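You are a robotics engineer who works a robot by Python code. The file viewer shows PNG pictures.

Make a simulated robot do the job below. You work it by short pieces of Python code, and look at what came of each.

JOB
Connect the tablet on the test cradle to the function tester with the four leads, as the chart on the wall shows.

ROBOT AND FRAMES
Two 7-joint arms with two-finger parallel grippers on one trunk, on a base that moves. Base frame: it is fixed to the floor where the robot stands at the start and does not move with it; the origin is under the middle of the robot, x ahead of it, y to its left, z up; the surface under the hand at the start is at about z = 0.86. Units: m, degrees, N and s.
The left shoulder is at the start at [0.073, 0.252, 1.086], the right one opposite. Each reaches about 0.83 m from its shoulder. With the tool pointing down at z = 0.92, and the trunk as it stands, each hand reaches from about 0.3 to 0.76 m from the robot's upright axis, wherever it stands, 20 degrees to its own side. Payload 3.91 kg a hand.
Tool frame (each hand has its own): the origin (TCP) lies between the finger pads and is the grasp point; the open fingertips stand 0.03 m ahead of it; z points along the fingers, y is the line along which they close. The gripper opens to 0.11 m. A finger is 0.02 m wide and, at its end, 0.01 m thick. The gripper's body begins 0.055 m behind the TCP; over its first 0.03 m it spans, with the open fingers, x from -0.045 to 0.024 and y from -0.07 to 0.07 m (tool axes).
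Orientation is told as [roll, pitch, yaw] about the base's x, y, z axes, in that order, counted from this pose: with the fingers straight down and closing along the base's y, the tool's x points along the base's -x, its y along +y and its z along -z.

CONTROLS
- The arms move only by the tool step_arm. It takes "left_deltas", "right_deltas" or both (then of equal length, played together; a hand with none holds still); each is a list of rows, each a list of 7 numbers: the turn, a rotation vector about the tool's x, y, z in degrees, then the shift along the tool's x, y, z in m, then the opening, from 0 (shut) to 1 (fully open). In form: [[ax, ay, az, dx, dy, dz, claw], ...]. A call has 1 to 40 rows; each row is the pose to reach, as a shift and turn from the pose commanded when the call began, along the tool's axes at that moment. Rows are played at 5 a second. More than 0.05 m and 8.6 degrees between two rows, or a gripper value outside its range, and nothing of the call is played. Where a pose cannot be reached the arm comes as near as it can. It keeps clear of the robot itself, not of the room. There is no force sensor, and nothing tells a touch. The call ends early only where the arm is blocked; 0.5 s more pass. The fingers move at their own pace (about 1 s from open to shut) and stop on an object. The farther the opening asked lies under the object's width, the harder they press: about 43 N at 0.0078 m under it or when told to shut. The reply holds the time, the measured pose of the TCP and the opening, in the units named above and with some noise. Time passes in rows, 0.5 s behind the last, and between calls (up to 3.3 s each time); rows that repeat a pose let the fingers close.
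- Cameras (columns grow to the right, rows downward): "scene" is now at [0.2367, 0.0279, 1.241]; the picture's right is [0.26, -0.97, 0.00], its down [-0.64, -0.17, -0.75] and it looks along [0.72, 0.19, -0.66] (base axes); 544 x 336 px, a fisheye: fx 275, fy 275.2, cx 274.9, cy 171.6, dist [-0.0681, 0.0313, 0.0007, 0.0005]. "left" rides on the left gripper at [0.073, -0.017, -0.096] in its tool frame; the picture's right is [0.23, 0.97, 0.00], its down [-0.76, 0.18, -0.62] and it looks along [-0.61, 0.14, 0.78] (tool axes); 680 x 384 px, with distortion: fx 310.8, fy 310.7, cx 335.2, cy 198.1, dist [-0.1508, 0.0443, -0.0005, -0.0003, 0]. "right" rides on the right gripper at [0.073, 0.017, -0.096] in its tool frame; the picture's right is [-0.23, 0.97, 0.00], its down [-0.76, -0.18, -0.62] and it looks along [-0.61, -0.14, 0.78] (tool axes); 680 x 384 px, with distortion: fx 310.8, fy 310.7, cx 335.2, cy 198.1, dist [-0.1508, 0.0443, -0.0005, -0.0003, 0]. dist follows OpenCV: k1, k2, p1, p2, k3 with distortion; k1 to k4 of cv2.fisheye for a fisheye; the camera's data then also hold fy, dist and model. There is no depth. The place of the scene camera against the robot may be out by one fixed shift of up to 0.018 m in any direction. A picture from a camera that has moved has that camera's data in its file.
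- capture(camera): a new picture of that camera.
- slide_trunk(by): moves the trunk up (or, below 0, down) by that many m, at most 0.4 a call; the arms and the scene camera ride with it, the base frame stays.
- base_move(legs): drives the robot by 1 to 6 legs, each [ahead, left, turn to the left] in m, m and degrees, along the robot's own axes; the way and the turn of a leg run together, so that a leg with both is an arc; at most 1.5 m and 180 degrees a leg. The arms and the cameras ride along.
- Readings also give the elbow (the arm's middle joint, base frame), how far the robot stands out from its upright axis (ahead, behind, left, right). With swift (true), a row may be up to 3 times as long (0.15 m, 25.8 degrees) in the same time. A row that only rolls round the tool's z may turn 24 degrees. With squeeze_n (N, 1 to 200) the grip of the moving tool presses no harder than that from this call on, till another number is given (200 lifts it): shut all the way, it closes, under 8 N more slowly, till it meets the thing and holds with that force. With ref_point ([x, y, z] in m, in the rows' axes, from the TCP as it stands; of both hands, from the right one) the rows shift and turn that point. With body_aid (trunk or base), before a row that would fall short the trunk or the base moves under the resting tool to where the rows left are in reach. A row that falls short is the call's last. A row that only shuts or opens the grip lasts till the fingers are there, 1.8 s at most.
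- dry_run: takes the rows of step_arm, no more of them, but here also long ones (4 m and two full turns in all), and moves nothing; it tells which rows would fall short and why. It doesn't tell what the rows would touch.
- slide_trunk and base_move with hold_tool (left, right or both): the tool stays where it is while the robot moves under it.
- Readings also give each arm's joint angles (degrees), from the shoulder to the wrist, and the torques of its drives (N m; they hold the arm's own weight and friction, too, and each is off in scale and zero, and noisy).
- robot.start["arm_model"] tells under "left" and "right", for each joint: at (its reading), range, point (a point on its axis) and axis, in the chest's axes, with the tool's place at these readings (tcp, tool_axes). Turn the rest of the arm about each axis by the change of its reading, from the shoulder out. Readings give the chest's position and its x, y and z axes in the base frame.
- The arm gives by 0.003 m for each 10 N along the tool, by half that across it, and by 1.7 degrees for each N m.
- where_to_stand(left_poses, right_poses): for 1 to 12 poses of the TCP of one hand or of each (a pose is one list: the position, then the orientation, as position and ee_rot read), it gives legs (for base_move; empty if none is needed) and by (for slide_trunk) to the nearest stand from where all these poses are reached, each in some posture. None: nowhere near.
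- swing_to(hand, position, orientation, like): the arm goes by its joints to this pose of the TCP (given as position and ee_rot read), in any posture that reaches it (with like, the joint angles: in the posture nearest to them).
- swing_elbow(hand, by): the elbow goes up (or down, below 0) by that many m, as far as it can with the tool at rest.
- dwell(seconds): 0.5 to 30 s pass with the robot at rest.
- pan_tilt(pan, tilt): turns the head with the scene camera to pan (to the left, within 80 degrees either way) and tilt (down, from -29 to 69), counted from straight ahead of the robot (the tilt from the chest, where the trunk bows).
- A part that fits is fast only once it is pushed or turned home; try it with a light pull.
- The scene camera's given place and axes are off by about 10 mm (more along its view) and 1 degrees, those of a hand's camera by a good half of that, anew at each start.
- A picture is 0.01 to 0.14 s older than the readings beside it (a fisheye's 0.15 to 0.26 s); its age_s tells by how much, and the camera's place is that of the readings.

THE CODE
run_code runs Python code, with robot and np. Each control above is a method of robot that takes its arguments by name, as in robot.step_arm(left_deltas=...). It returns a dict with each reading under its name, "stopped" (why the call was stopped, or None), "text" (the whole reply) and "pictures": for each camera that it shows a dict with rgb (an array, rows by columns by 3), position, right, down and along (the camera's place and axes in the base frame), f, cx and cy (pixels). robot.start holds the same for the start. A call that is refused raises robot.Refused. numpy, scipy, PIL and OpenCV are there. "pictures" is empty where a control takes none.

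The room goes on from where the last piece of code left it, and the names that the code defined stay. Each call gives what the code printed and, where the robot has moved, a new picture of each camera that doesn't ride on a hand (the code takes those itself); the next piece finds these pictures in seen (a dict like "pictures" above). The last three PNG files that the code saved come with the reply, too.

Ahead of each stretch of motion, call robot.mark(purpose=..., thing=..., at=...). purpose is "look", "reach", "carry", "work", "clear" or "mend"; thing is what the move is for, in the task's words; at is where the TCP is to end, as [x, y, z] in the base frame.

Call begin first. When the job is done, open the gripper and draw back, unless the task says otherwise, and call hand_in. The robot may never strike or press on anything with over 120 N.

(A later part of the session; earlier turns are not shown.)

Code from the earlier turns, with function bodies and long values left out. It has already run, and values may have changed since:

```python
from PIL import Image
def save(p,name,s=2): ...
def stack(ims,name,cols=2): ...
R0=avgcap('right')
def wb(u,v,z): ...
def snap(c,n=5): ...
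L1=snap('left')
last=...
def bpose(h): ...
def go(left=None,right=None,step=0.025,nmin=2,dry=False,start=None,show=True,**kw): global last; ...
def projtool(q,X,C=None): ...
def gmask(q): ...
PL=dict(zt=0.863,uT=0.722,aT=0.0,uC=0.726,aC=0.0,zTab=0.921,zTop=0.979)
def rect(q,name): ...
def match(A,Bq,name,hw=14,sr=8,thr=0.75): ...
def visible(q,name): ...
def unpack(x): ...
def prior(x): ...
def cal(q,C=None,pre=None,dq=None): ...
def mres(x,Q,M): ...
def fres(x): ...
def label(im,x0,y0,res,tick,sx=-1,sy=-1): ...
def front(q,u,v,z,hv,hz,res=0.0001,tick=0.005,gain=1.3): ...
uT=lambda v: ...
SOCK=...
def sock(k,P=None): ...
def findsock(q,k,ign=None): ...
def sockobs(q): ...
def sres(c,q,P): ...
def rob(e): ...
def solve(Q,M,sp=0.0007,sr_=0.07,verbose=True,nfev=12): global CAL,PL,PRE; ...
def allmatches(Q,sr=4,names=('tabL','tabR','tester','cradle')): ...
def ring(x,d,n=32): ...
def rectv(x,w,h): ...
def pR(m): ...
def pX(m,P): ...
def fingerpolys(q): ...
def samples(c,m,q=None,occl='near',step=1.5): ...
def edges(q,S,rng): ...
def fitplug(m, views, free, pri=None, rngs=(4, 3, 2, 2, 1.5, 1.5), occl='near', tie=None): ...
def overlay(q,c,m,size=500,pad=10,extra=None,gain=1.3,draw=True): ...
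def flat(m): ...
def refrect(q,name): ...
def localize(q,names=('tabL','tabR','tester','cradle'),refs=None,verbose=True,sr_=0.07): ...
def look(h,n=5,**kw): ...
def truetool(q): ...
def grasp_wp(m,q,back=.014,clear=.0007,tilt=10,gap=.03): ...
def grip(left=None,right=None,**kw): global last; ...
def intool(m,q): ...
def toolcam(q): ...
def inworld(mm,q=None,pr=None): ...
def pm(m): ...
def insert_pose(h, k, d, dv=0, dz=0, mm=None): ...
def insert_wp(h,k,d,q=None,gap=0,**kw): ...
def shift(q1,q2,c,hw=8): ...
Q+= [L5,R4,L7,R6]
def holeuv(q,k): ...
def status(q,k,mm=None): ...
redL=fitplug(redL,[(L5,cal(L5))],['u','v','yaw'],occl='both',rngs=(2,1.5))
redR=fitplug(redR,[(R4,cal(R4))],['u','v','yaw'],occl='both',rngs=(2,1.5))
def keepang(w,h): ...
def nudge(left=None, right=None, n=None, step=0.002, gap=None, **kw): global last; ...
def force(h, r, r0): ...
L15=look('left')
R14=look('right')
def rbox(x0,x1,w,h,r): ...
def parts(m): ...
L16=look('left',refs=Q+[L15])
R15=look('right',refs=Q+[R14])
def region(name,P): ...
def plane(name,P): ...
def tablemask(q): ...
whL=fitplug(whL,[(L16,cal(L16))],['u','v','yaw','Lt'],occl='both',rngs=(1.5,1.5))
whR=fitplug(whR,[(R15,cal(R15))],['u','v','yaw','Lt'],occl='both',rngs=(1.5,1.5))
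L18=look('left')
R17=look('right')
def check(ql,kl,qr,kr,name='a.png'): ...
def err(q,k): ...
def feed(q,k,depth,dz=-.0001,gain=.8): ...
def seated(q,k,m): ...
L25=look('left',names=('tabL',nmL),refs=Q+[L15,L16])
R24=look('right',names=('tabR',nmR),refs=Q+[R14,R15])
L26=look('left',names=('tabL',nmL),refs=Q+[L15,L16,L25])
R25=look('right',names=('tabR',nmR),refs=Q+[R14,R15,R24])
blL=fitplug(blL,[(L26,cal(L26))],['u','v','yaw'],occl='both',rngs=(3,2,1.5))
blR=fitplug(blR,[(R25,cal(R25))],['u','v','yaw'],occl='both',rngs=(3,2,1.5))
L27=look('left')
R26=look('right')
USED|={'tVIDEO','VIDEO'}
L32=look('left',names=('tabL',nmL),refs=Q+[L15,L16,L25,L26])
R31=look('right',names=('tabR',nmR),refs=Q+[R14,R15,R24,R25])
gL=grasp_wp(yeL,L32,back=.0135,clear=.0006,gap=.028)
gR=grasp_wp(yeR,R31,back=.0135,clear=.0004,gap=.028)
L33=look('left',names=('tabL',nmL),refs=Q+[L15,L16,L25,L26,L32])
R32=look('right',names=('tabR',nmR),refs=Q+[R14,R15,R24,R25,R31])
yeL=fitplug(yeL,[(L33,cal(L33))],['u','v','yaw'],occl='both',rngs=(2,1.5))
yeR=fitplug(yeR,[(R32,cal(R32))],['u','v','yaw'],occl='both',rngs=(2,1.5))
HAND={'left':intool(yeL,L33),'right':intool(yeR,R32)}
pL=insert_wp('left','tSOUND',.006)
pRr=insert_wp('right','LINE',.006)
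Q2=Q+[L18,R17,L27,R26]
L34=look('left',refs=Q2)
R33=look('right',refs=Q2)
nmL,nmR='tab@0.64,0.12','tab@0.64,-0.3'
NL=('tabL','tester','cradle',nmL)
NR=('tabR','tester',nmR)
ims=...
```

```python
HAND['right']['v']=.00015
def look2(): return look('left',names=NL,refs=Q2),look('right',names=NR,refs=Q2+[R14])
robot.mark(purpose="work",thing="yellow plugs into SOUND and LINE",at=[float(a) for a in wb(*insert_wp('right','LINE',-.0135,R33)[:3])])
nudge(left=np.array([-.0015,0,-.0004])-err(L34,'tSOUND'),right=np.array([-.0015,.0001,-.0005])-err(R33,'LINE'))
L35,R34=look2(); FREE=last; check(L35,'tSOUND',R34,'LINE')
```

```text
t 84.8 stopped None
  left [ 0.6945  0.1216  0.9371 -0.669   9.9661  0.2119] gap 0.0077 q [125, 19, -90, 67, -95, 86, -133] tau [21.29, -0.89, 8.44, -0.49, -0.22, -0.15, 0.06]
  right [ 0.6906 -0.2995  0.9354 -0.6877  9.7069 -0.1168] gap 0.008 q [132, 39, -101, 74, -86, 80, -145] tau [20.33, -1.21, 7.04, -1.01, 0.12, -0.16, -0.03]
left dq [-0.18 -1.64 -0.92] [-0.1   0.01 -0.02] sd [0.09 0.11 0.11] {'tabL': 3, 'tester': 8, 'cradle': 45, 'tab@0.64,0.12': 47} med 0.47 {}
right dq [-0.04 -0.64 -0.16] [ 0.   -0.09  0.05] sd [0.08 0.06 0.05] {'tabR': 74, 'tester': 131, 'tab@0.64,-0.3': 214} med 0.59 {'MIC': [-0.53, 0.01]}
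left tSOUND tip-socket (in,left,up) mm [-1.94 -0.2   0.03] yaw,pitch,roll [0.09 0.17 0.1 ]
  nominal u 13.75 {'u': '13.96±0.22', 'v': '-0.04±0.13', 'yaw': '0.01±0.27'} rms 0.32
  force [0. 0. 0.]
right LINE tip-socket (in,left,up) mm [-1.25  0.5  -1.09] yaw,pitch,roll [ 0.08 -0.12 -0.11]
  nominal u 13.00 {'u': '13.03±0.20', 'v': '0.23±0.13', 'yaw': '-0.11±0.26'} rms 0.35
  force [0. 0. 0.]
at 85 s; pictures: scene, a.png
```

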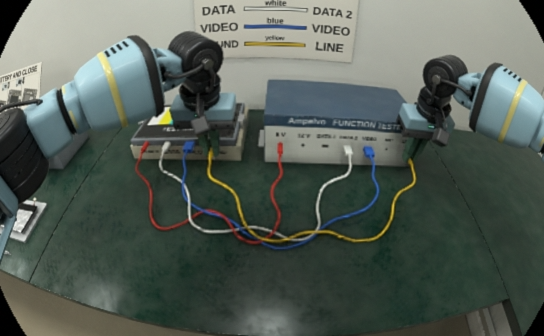

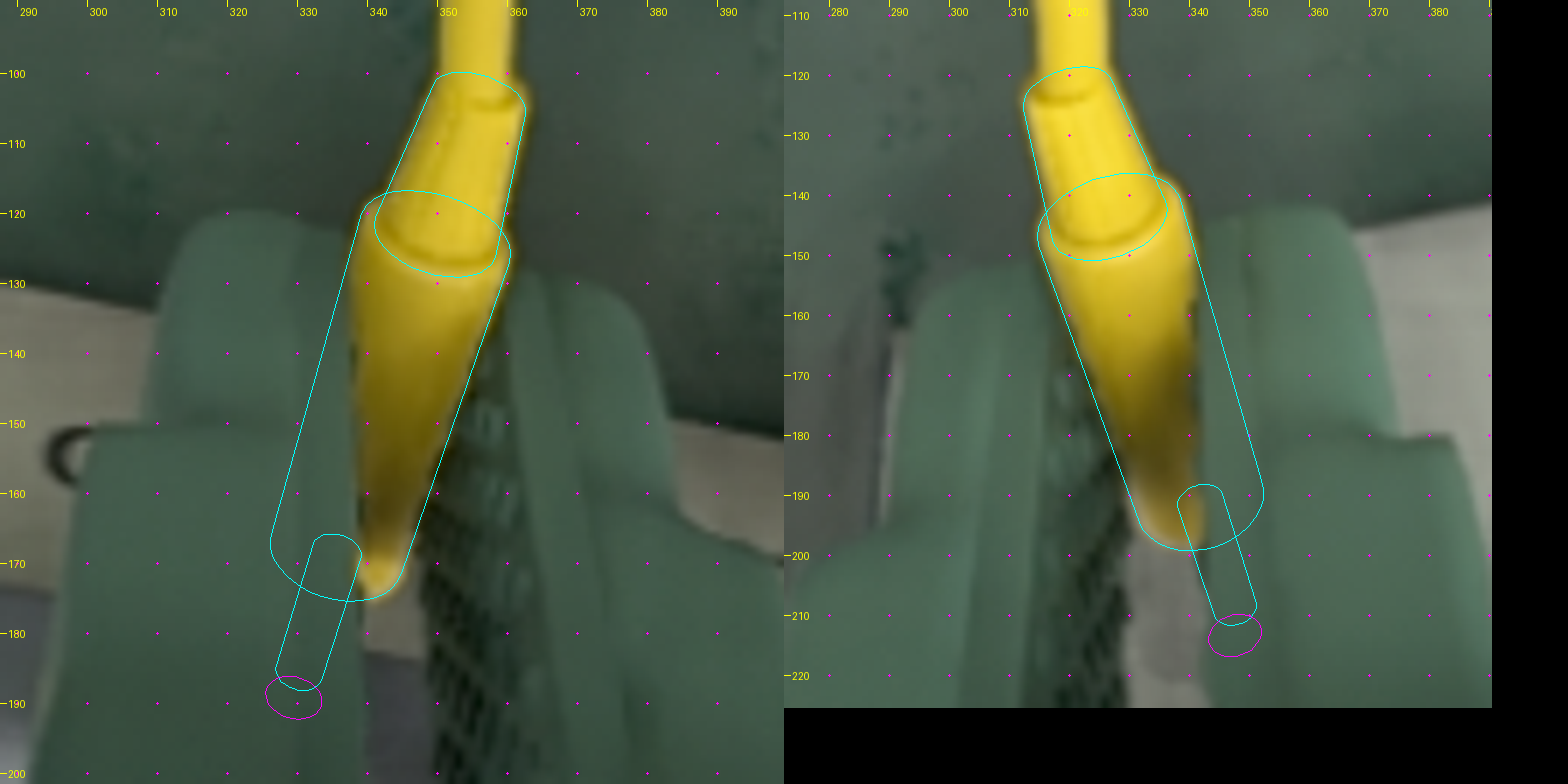

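```python
fl=feed(L35,'tSOUND',.0045,dz=-.0002); fr_=feed(R34,'LINE',.0045,dz=-.0002,gain=.85); fr_[0][0]=.0001; fr_[0][1]+=.0001; fr_[1][1]+=.0001; print(np.array(fl)*1000,np.array(fr_)*1000)
nudge(left=fl,right=fr_,step=.0012)
L36,R35=look2(); check(L36,'tSOUND',R35,'LINE')
```

```text
[[ 1.24    0.1565 -0.1809]
 [ 6.44    0.1565 -0.1809]] [[ 0.1    -0.3215  0.7564]
 [ 5.7526 -0.3215  0.7564]]
t 86.5 stopped None
  left [ 0.6998  0.121   0.9364 -0.6107  9.8388 -0.0211] gap 0.0077 q [125, 18, -90, 65, -94, 86, -134] tau [22.14, -0.21, 8.41, -0.81, -0.6, -0.36, 0.09]
  right [ 0.696  -0.3011  0.9369 -0.6681  9.5169 -0.0434] gap 0.008 q [131, 38, -101, 71, -86, 80, -146] tau [21.06, -1.2, 7.69, -1.21, -0.31, -0.81, 0.02]
left dq [-0.4  -0.66 -0.44] [ 0.04 -0.01 -0.11] sd [0.09 0.12 0.12] {'tabL': 2, 'tester': 6, 'cradle': 46, 'tab@0.64,0.12': 32} med 0.43 {}
right dq [-0.57  0.75  0.  ] [-0.07 -0.09  0.06] sd [0.08 0.06 0.05] {'tabR': 77, 'tester': 134, 'tab@0.64,-0.3': 203} med 0.60 {'MIC': [-0.5, 0.02]}
left tSOUND tip-socket (in,left,up) mm [ 3.    0.16 -0.33] yaw,pitch,roll [0.02 0.28 0.02]
  nominal u 13.75 {'u': '14.01±0.23', 'v': '-0.05±0.14', 'yaw': '-0.03±0.28'} rms 0.33
  force [1.8 0.5 0.4]
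right LINE tip-socket (in,left,up) mm [3.5  0.36 0.46] yaw,pitch,roll [ 0.13  0.07 -0.11]
  nominal u 13.00 {'u': '12.99±0.18', 'v': '0.27±0.12', 'yaw': '-0.03±0.25'} rms 0.34
  force [3.5 0.  0.5]
at 86 s; pictures: scene, a.png
```

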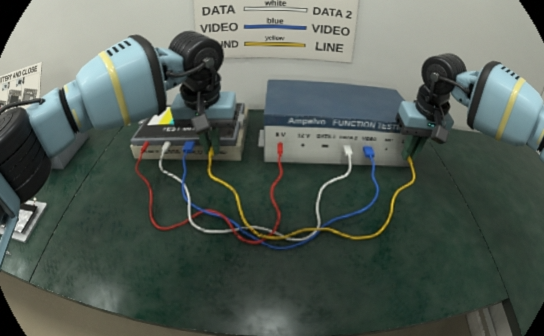

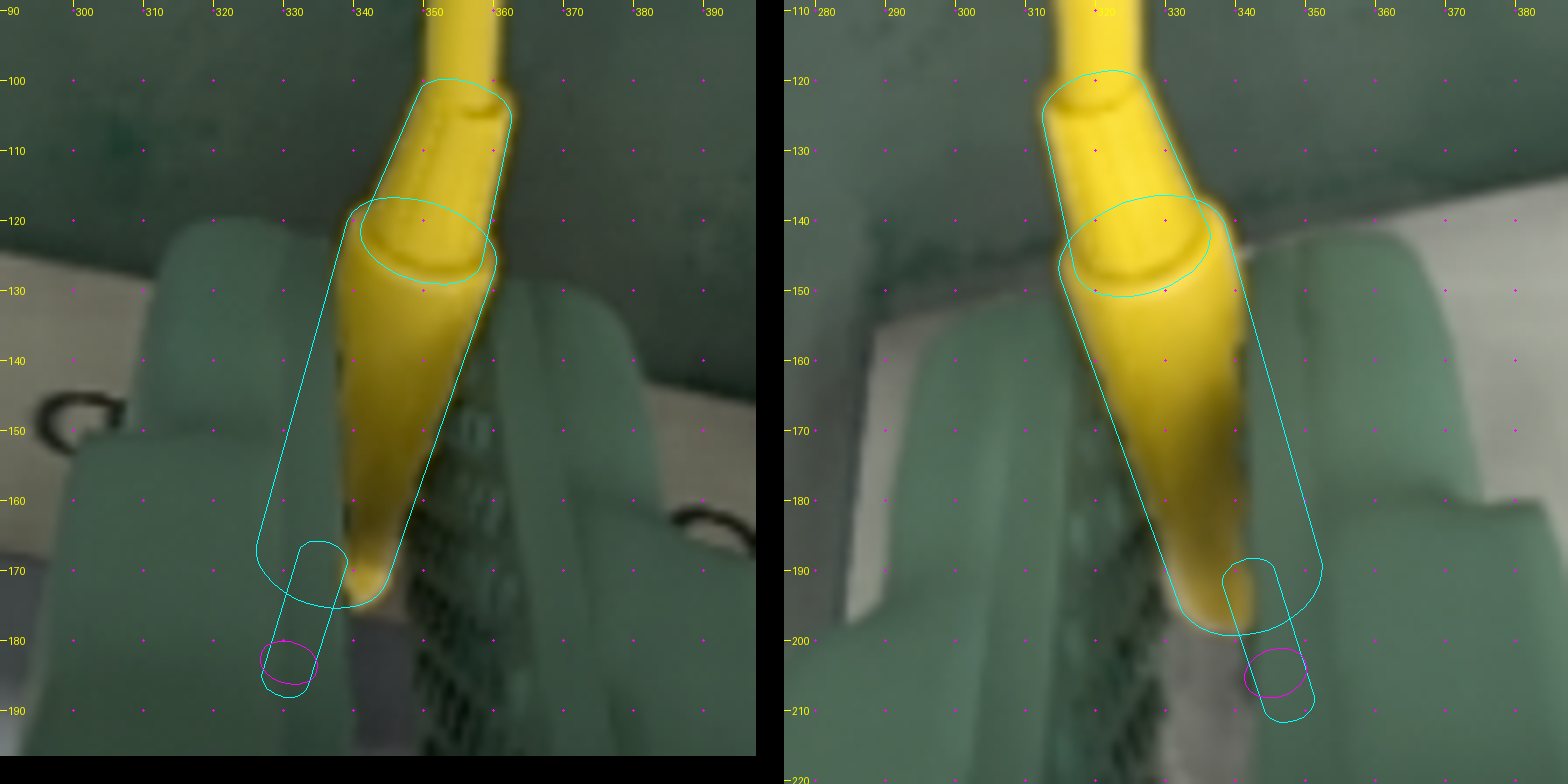

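```python
nudge(left=[.0182,0,0],right=[.0172,0,0],step=.002)
L37,R36=look2(); check(L37,'tSOUND',R36,'LINE')
```

```text
t 88.7 stopped None
  left [ 0.7115  0.1203  0.9366 -0.8209  8.8473  0.1489] gap 0.0077 q [124, 15, -89, 58, -94, 87, -138] tau [25.21, 1.07, 9.03, -3.33, -2.42, -2.88, 0.03]
  right [ 0.7065 -0.2997  0.9381 -0.5771  8.5152 -0.1341] gap 0.008 q [130, 35, -101, 65, -85, 82, -150] tau [25.19, -0.35, 8.13, -3.62, -2.61, -3.88, 0.04]
left dq [-0.6  -0.11 -0.39] [ 0.03 -0.   -0.02] sd [0.11 0.12 0.14] {'tabL': 1, 'tester': 3, 'cradle': 42, 'tab@0.64,0.12': 34} med 0.46 {}
right dq [-0.5  -0.83 -0.74] [-0.   -0.09  0.09] sd [0.08 0.05 0.05] {'tabR': 75, 'tester': 129, 'tab@0.64,-0.3': 202} med 0.63 {'MIC': [-0.57, 0.05]}
left tSOUND tip-socket (in,left,up) mm [14.05  0.16 -0.59] yaw,pitch,roll [-0.08  1.27  0.17]
  nominal u 13.75 {'u': '13.89±0.21', 'v': '-0.03±0.12', 'yaw': '-0.06±0.26'} rms 0.32
  force [16.3 -0.9  0.5]
right LINE tip-socket (in,left,up) mm [13.6   0.38  0.37] yaw,pitch,roll [ 0.23  1.08 -0.13]
  nominal u 13.00 {'u': '13.04±0.20', 'v': '0.30±0.11', 'yaw': '0.06±0.23'} rms 0.35
  force [21.3 -2.3 -0.2]
at 89 s; pictures: scene, a.png
```

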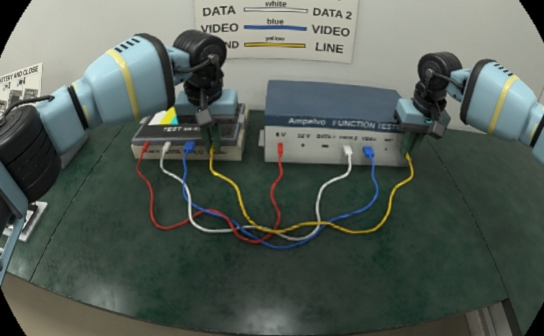

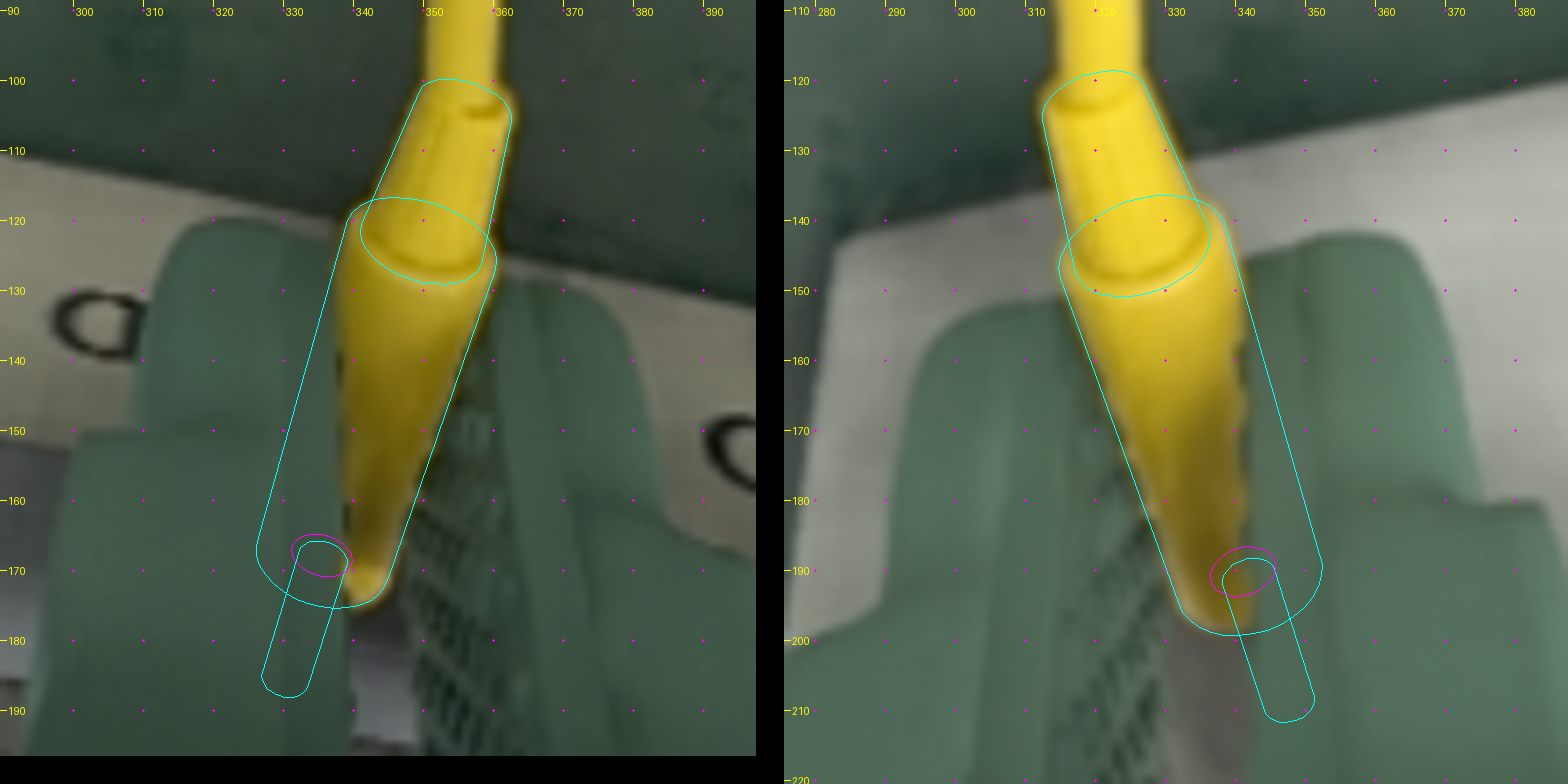

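```python
nudge(left=[-.0108,0,0],right=[-.0103,0,0],step=.003)
L38,R37=look2(); check(L38,'tSOUND',R37,'LINE')
```

```text
t 89.7 stopped None
  left [ 0.7104  0.1204  0.9354 -0.7503 10.1827  0.127 ] gap 0.0077 q [125, 17, -89, 62, -95, 86, -136] tau [21.2, -0.31, 7.58, 0.37, 0.21, 0.61, 0.12]
  right [ 0.7064 -0.2989  0.9368 -0.7756  9.8541 -0.0233] gap 0.008 q [131, 37, -101, 69, -86, 80, -147] tau [19.71, 0.03, 6.83, 0.06, 0.15, -0.12, -0.02]
left dq [-0.08 -0.27  0.09] [-0.01 -0.01  0.04] sd [0.11 0.12 0.14] {'tabL': 1, 'tester': 4, 'cradle': 45, 'tab@0.64,0.12': 30} med 0.41 {}
right dq [-1.09 -1.55 -0.05] [-0.09 -0.08  0.09] sd [0.08 0.05 0.05] {'tabR': 71, 'tester': 130, 'tab@0.64,-0.3': 211} med 0.59 {'MIC': [-0.52, 0.06]}
left tSOUND tip-socket (in,left,up) mm [14.09  0.2  -0.62] yaw,pitch,roll [ 0.05 -0.07  0.11]
  nominal u 13.75 {'u': '13.92±0.22', 'v': '-0.02±0.13', 'yaw': '-0.02±0.27'} rms 0.33
  force [-3.9  1.1 -0.2]
right LINE tip-socket (in,left,up) mm [13.53  0.34  0.5 ] yaw,pitch,roll [ 0.05 -0.26 -0.12]
  nominal u 13.00 {'u': '13.01±0.19', 'v': '0.25±0.11', 'yaw': '-0.00±0.23'} rms 0.34
  force [-0.2  0.1 -0.9]
at 90 s; pictures: scene, a.png
```

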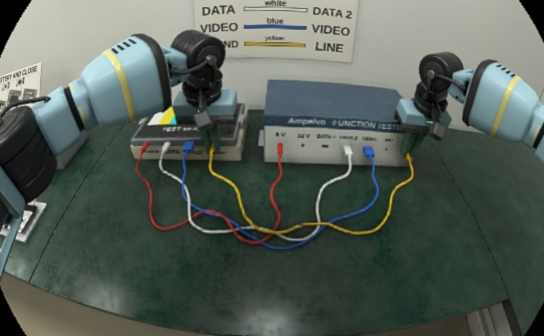

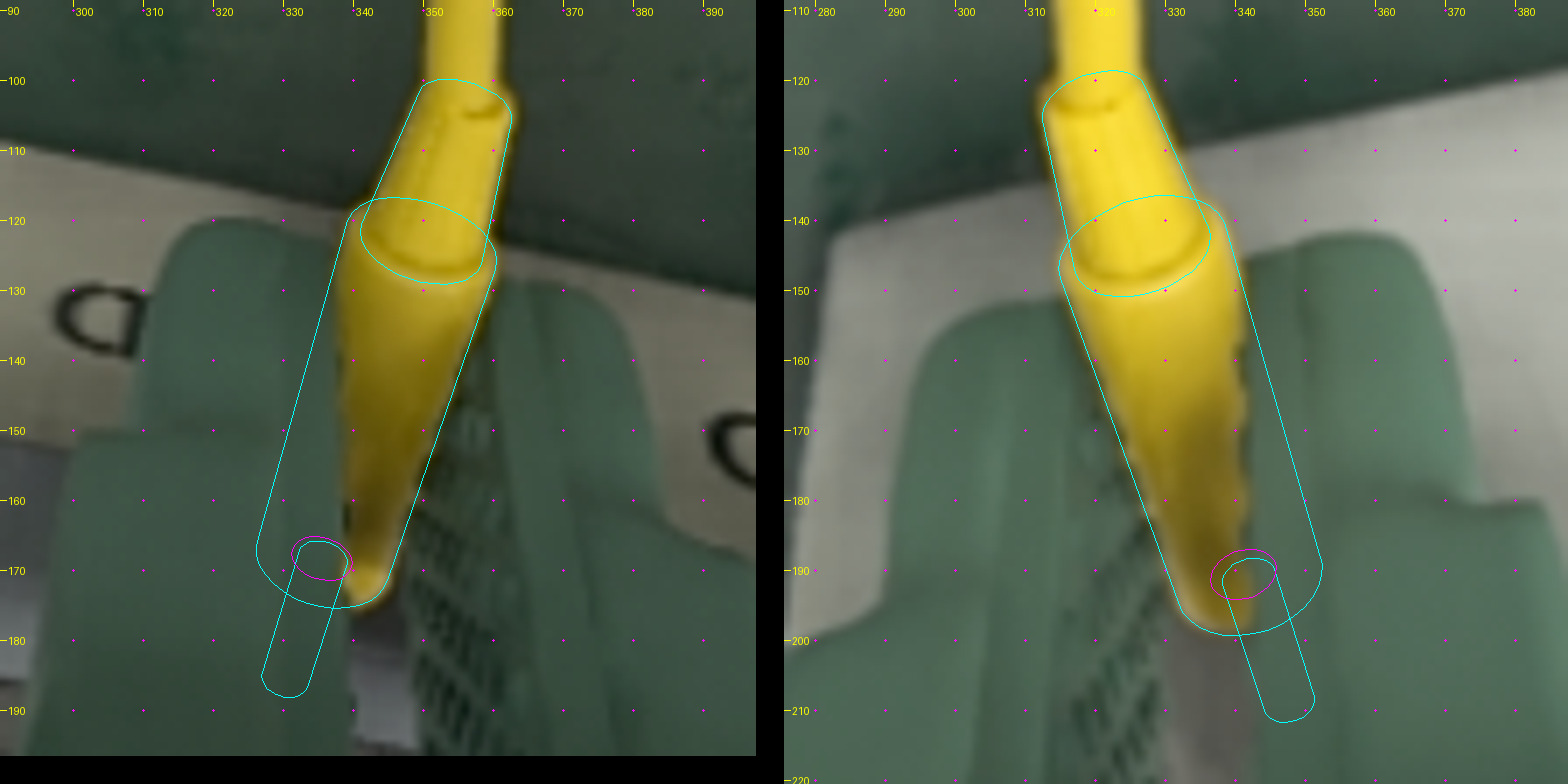

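```python
nudge(right=[-.0012,0,0])
R38=look('right',names=NR,refs=Q2+[R14]); e=status(R38,'LINE'); print(force('right',last,FREE))
assert e[0]>.0132
robot.mark(purpose="clear",thing="yellow lead",at=[float(a) for a in wb(.60,-.33,1.06)])
grip(left=.03,right=.03)
USED|={'tSOUND','LINE'}
La,Ra=look2()
ims=[seated(La,'tSOUND',yeL),seated(Ra,'LINE',yeR)]
bl,br=bpose('left'),bpose('right')
go(left=[(bl[0]-.006,bl[1],.968,-.7,10,0,.03),(.67,.14,1.005,0,10,0,.07),(.58,.25,1.05,0,10,0,.11)],
   right=[(br[0]-.006,br[1],.968,-.7,10,0,.03),(.665,-.297,1.005,0,10,0,.07),(.58,-.27,1.05,0,10,0,.11)],step=.022)
Lf=look('left',refs=Q2);Rf=look('right',refs=Q2);Sf=snap('scene')
stack([Image.fromarray(q['rgb']).rotate(180).resize((1020,576),Image.LANCZOS) for q in(Lf,Rf)],'b.png',1); save(Sf,'scene.png',3); stack(ims,'a.png',2)
```

```text
t 90.0 stopped None
  left [ 0.7104  0.1204  0.9354 -0.7523 10.1932  0.1291] gap 0.0077 q [125, 17, -89, 62, -95, 86, -136] tau [20.83, 0.04, 7.61, 0.2, 0.22, 0.58, 0.13]
  right [ 0.706  -0.3006  0.9365 -0.6936 10.2436 -0.1613] gap 0.008 q [131, 37, -101, 69, -87, 80, -147] tau [20.01, -0.04, 6.15, 0.76, 1.03, 1.36, 0.01]
right dq [-0.86  0.12  0.14] [ 0.04 -0.06  0.05] sd [0.08 0.05 0.05] {'tabR': 70, 'tester': 132, 'tab@0.64,-0.3': 205} med 0.59 {'MIC': [-0.51, 0.01]}
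right LINE tip-socket (in,left,up) mm [13.53  0.34  0.53] yaw,pitch,roll [ 0.06 -0.62 -0.11]
[-8.7006 -0.1372  1.0034]
t 90.8 stopped None
  left [ 0.7067  0.1202  0.9349 -0.6997 10.271   0.05  ] gap 0.0298 q [125, 17, -89, 63, -95, 86, -135] tau [20.78, -0.98, 7.93, -0.63, -0.11, -0.09, 0.02]
  right [ 0.7033 -0.3011  0.9371 -0.6672  9.7334 -0.0257] gap 0.0296 q [131, 37, -101, 70, -86, 80, -147] tau [21.23, -0.91, 7.3, -0.94, 0.22, -0.12, -0.07]
left dq [0.83 0.05 0.45] [ 0.03 -0.02 -0.05] sd [0.1  0.11 0.12] {'tabL': 4, 'tester': 5, 'cradle': 46, 'tab@0.64,0.12': 41} med 0.49 {}
right dq [-1.07  0.23 -0.9 ] [-0.07 -0.03 -0.01] sd [0.08 0.06 0.05] {'tabR': 71, 'tester': 86, 'tab@0.64,-0.3': 208} med 0.56 {}
{'u': '728.68±0.13', 'v': '119.94±0.07', 'yaw': '-0.73±0.18'} rms 0.22
tSOUND body front minus panel, mm: 0.18
{'u': '723.39±0.14', 'v': '-300.52±0.07', 'yaw': '-0.88±0.18'} rms 0.21
LINE body front minus panel, mm: 0.14
t 93.4 stopped None
  left [ 0.5815  0.251   1.0509  0.06    9.9308 -0.0542] gap 0.1091 q [135, 47, -83, 98, -86, 100, -128] tau [16.59, -2.47, 8.56, -1.38, -0.16, -0.06, 0.07]
  right [ 0.5795 -0.2676  1.0501 -0.3225  9.9432 -0.2336] gap 0.1101 q [146, 48, -97, 100, -80, 92, -129] tau [16.21, -2.7, 7.22, -1.3, 0.2, -0.16, -0.05]
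left dq [-1.1   0.31  0.25] [-0.  0. -0.] sd [0.18 0.19 0.19] {'tabL': 129, 'tabR': 5, 'tester': 21, 'cradle': 52} med 0.47 {}
right dq [-1.27 -0.2  -0.01] [-0.03  0.03 -0.06] sd [0.19 0.14 0.16] {'tabR': 94, 'tester': 193} med 0.52 {'MIC': [-0.31, -0.03]}
at 93 s; pictures: scene, b.png, scene.png, a.png
```

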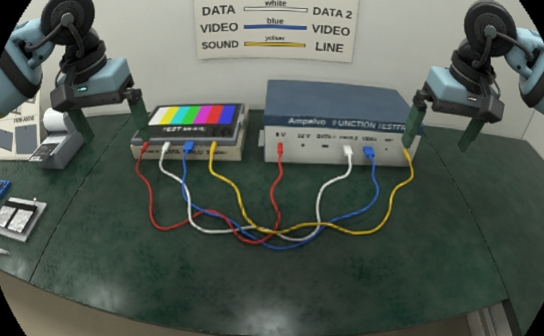

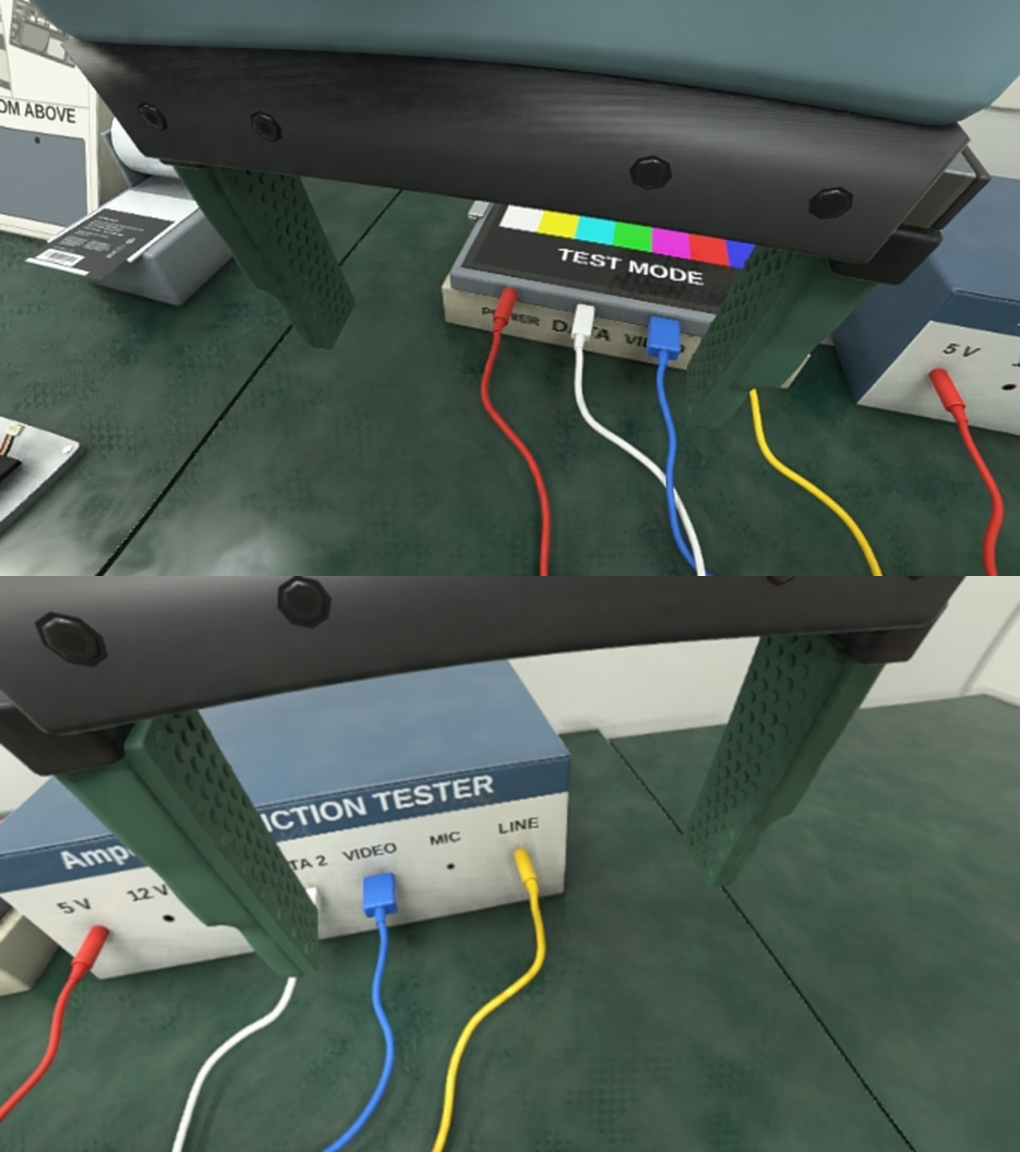

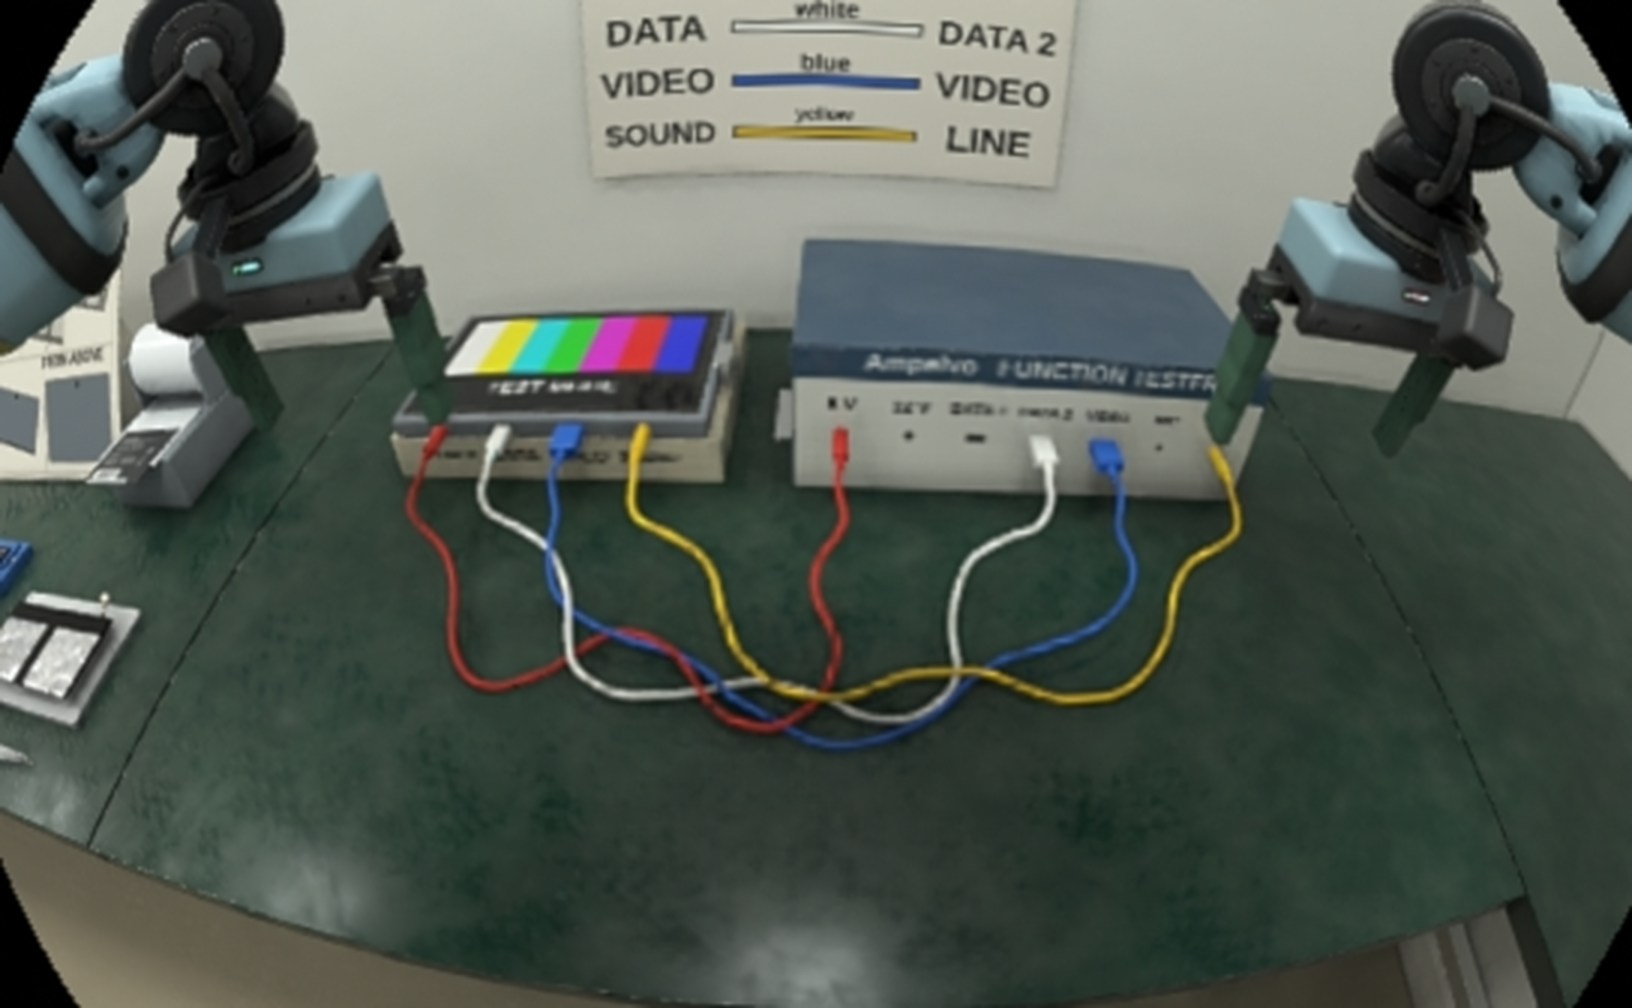

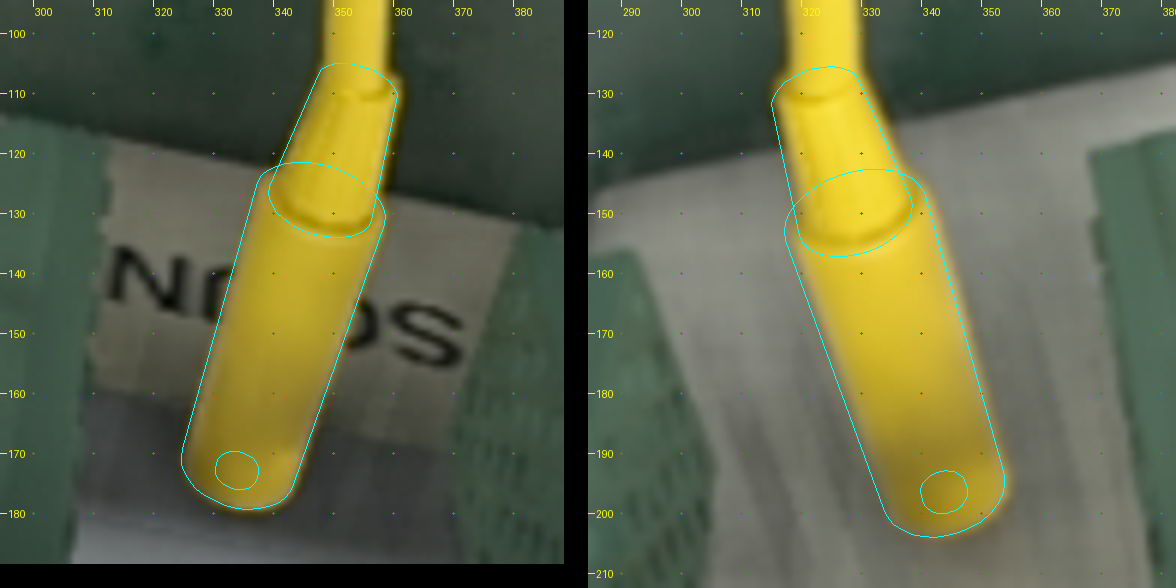

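```python
ims=[seated(Lf,'tPOWER',redL),seated(Lf,'tDATA',whL),seated(Lf,'tVIDEO',blL),seated(La,'tSOUND',yeL),seated(Lf,'5V',redR),seated(Ra,'DATA2',whR),seated(Rf,'VIDEO',blR),seated(Rf,'LINE',yeR)]
stack([i.resize((380,380)) for i in ims],'a.png',4)
```

```text
{'u': '730.70±0.50', 'v': '281.92±0.27', 'yaw': '0.09±0.80'} rms 0.34
tPOWER body front minus panel, mm: -0.03
{'u': '729.57±0.38', 'v': '227.75±0.26', 'yaw': '-1.01±0.70'} rms 0.27
tDATA body front minus panel, mm: -0.42
{'u': '728.74±0.26', 'v': '173.90±0.25', 'yaw': '-1.01±0.72'} rms 0.37
tVIDEO body front minus panel, mm: -0.51
{'u': '728.68±0.13', 'v': '119.94±0.07', 'yaw': '-0.73±0.18'} rms 0.22
tSOUND body front minus panel, mm: 0.18
{'u': '726.84±0.28', 'v': '-18.36±0.29', 'yaw': '-1.95±0.75'} rms 0.33
5V body front minus panel, mm: -0.07
{'u': '724.60±0.10', 'v': '-160.09±0.26', 'yaw': '-0.55±1.46'} rms 0.25
DATA2 body front minus panel, mm: -0.48
{'u': '724.34±0.24', 'v': '-206.59±0.23', 'yaw': '-0.89±0.62'} rms 0.37
VIDEO body front minus panel, mm: -0.13
{'u': '722.73±0.47', 'v': '-300.41±0.31', 'yaw': '-0.81±0.78'} rms 0.43
LINE body front minus panel, mm: -0.52
at 93 s; pictures: a.png
```

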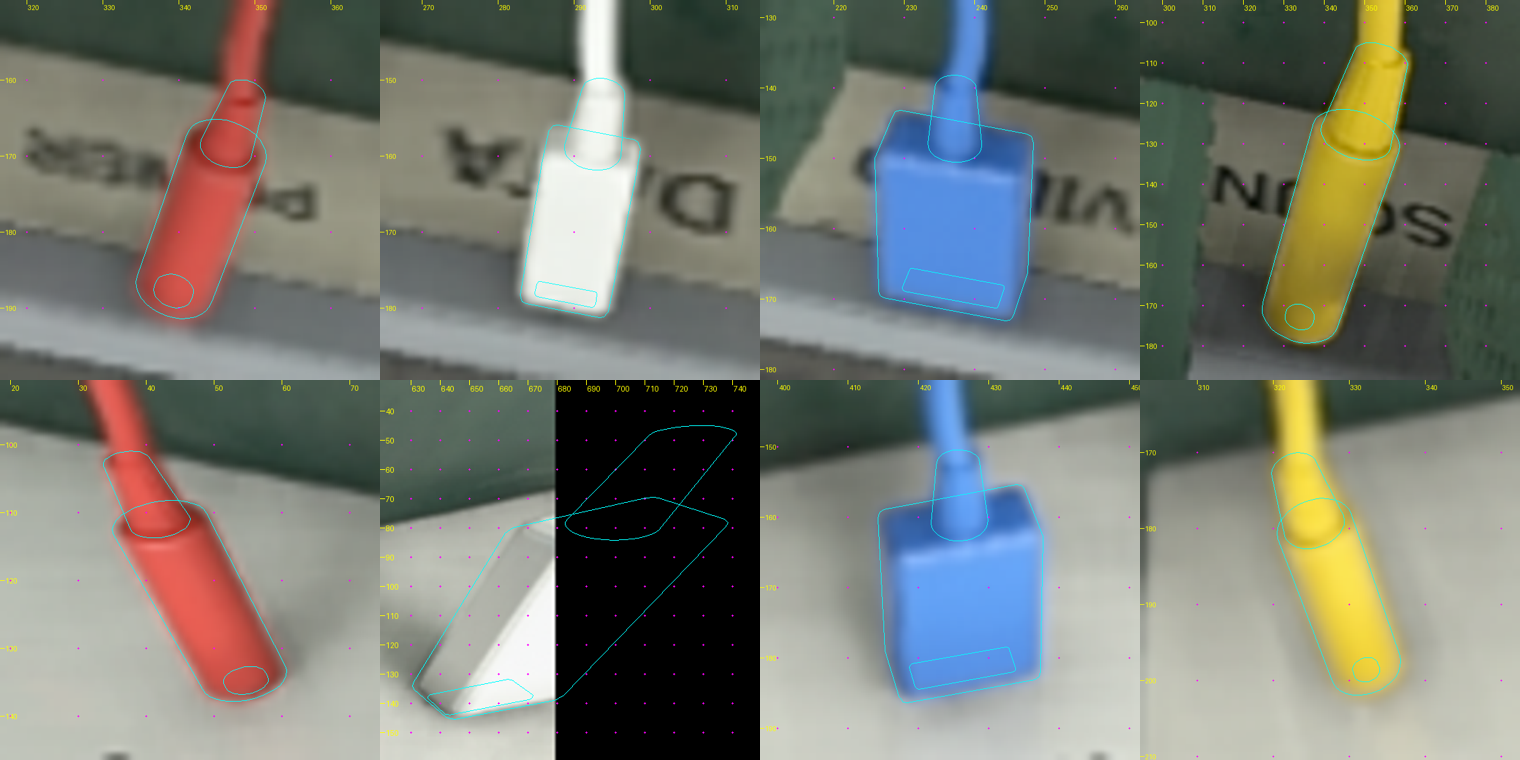

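Request:
hand_in()

```text
Handed in.
```

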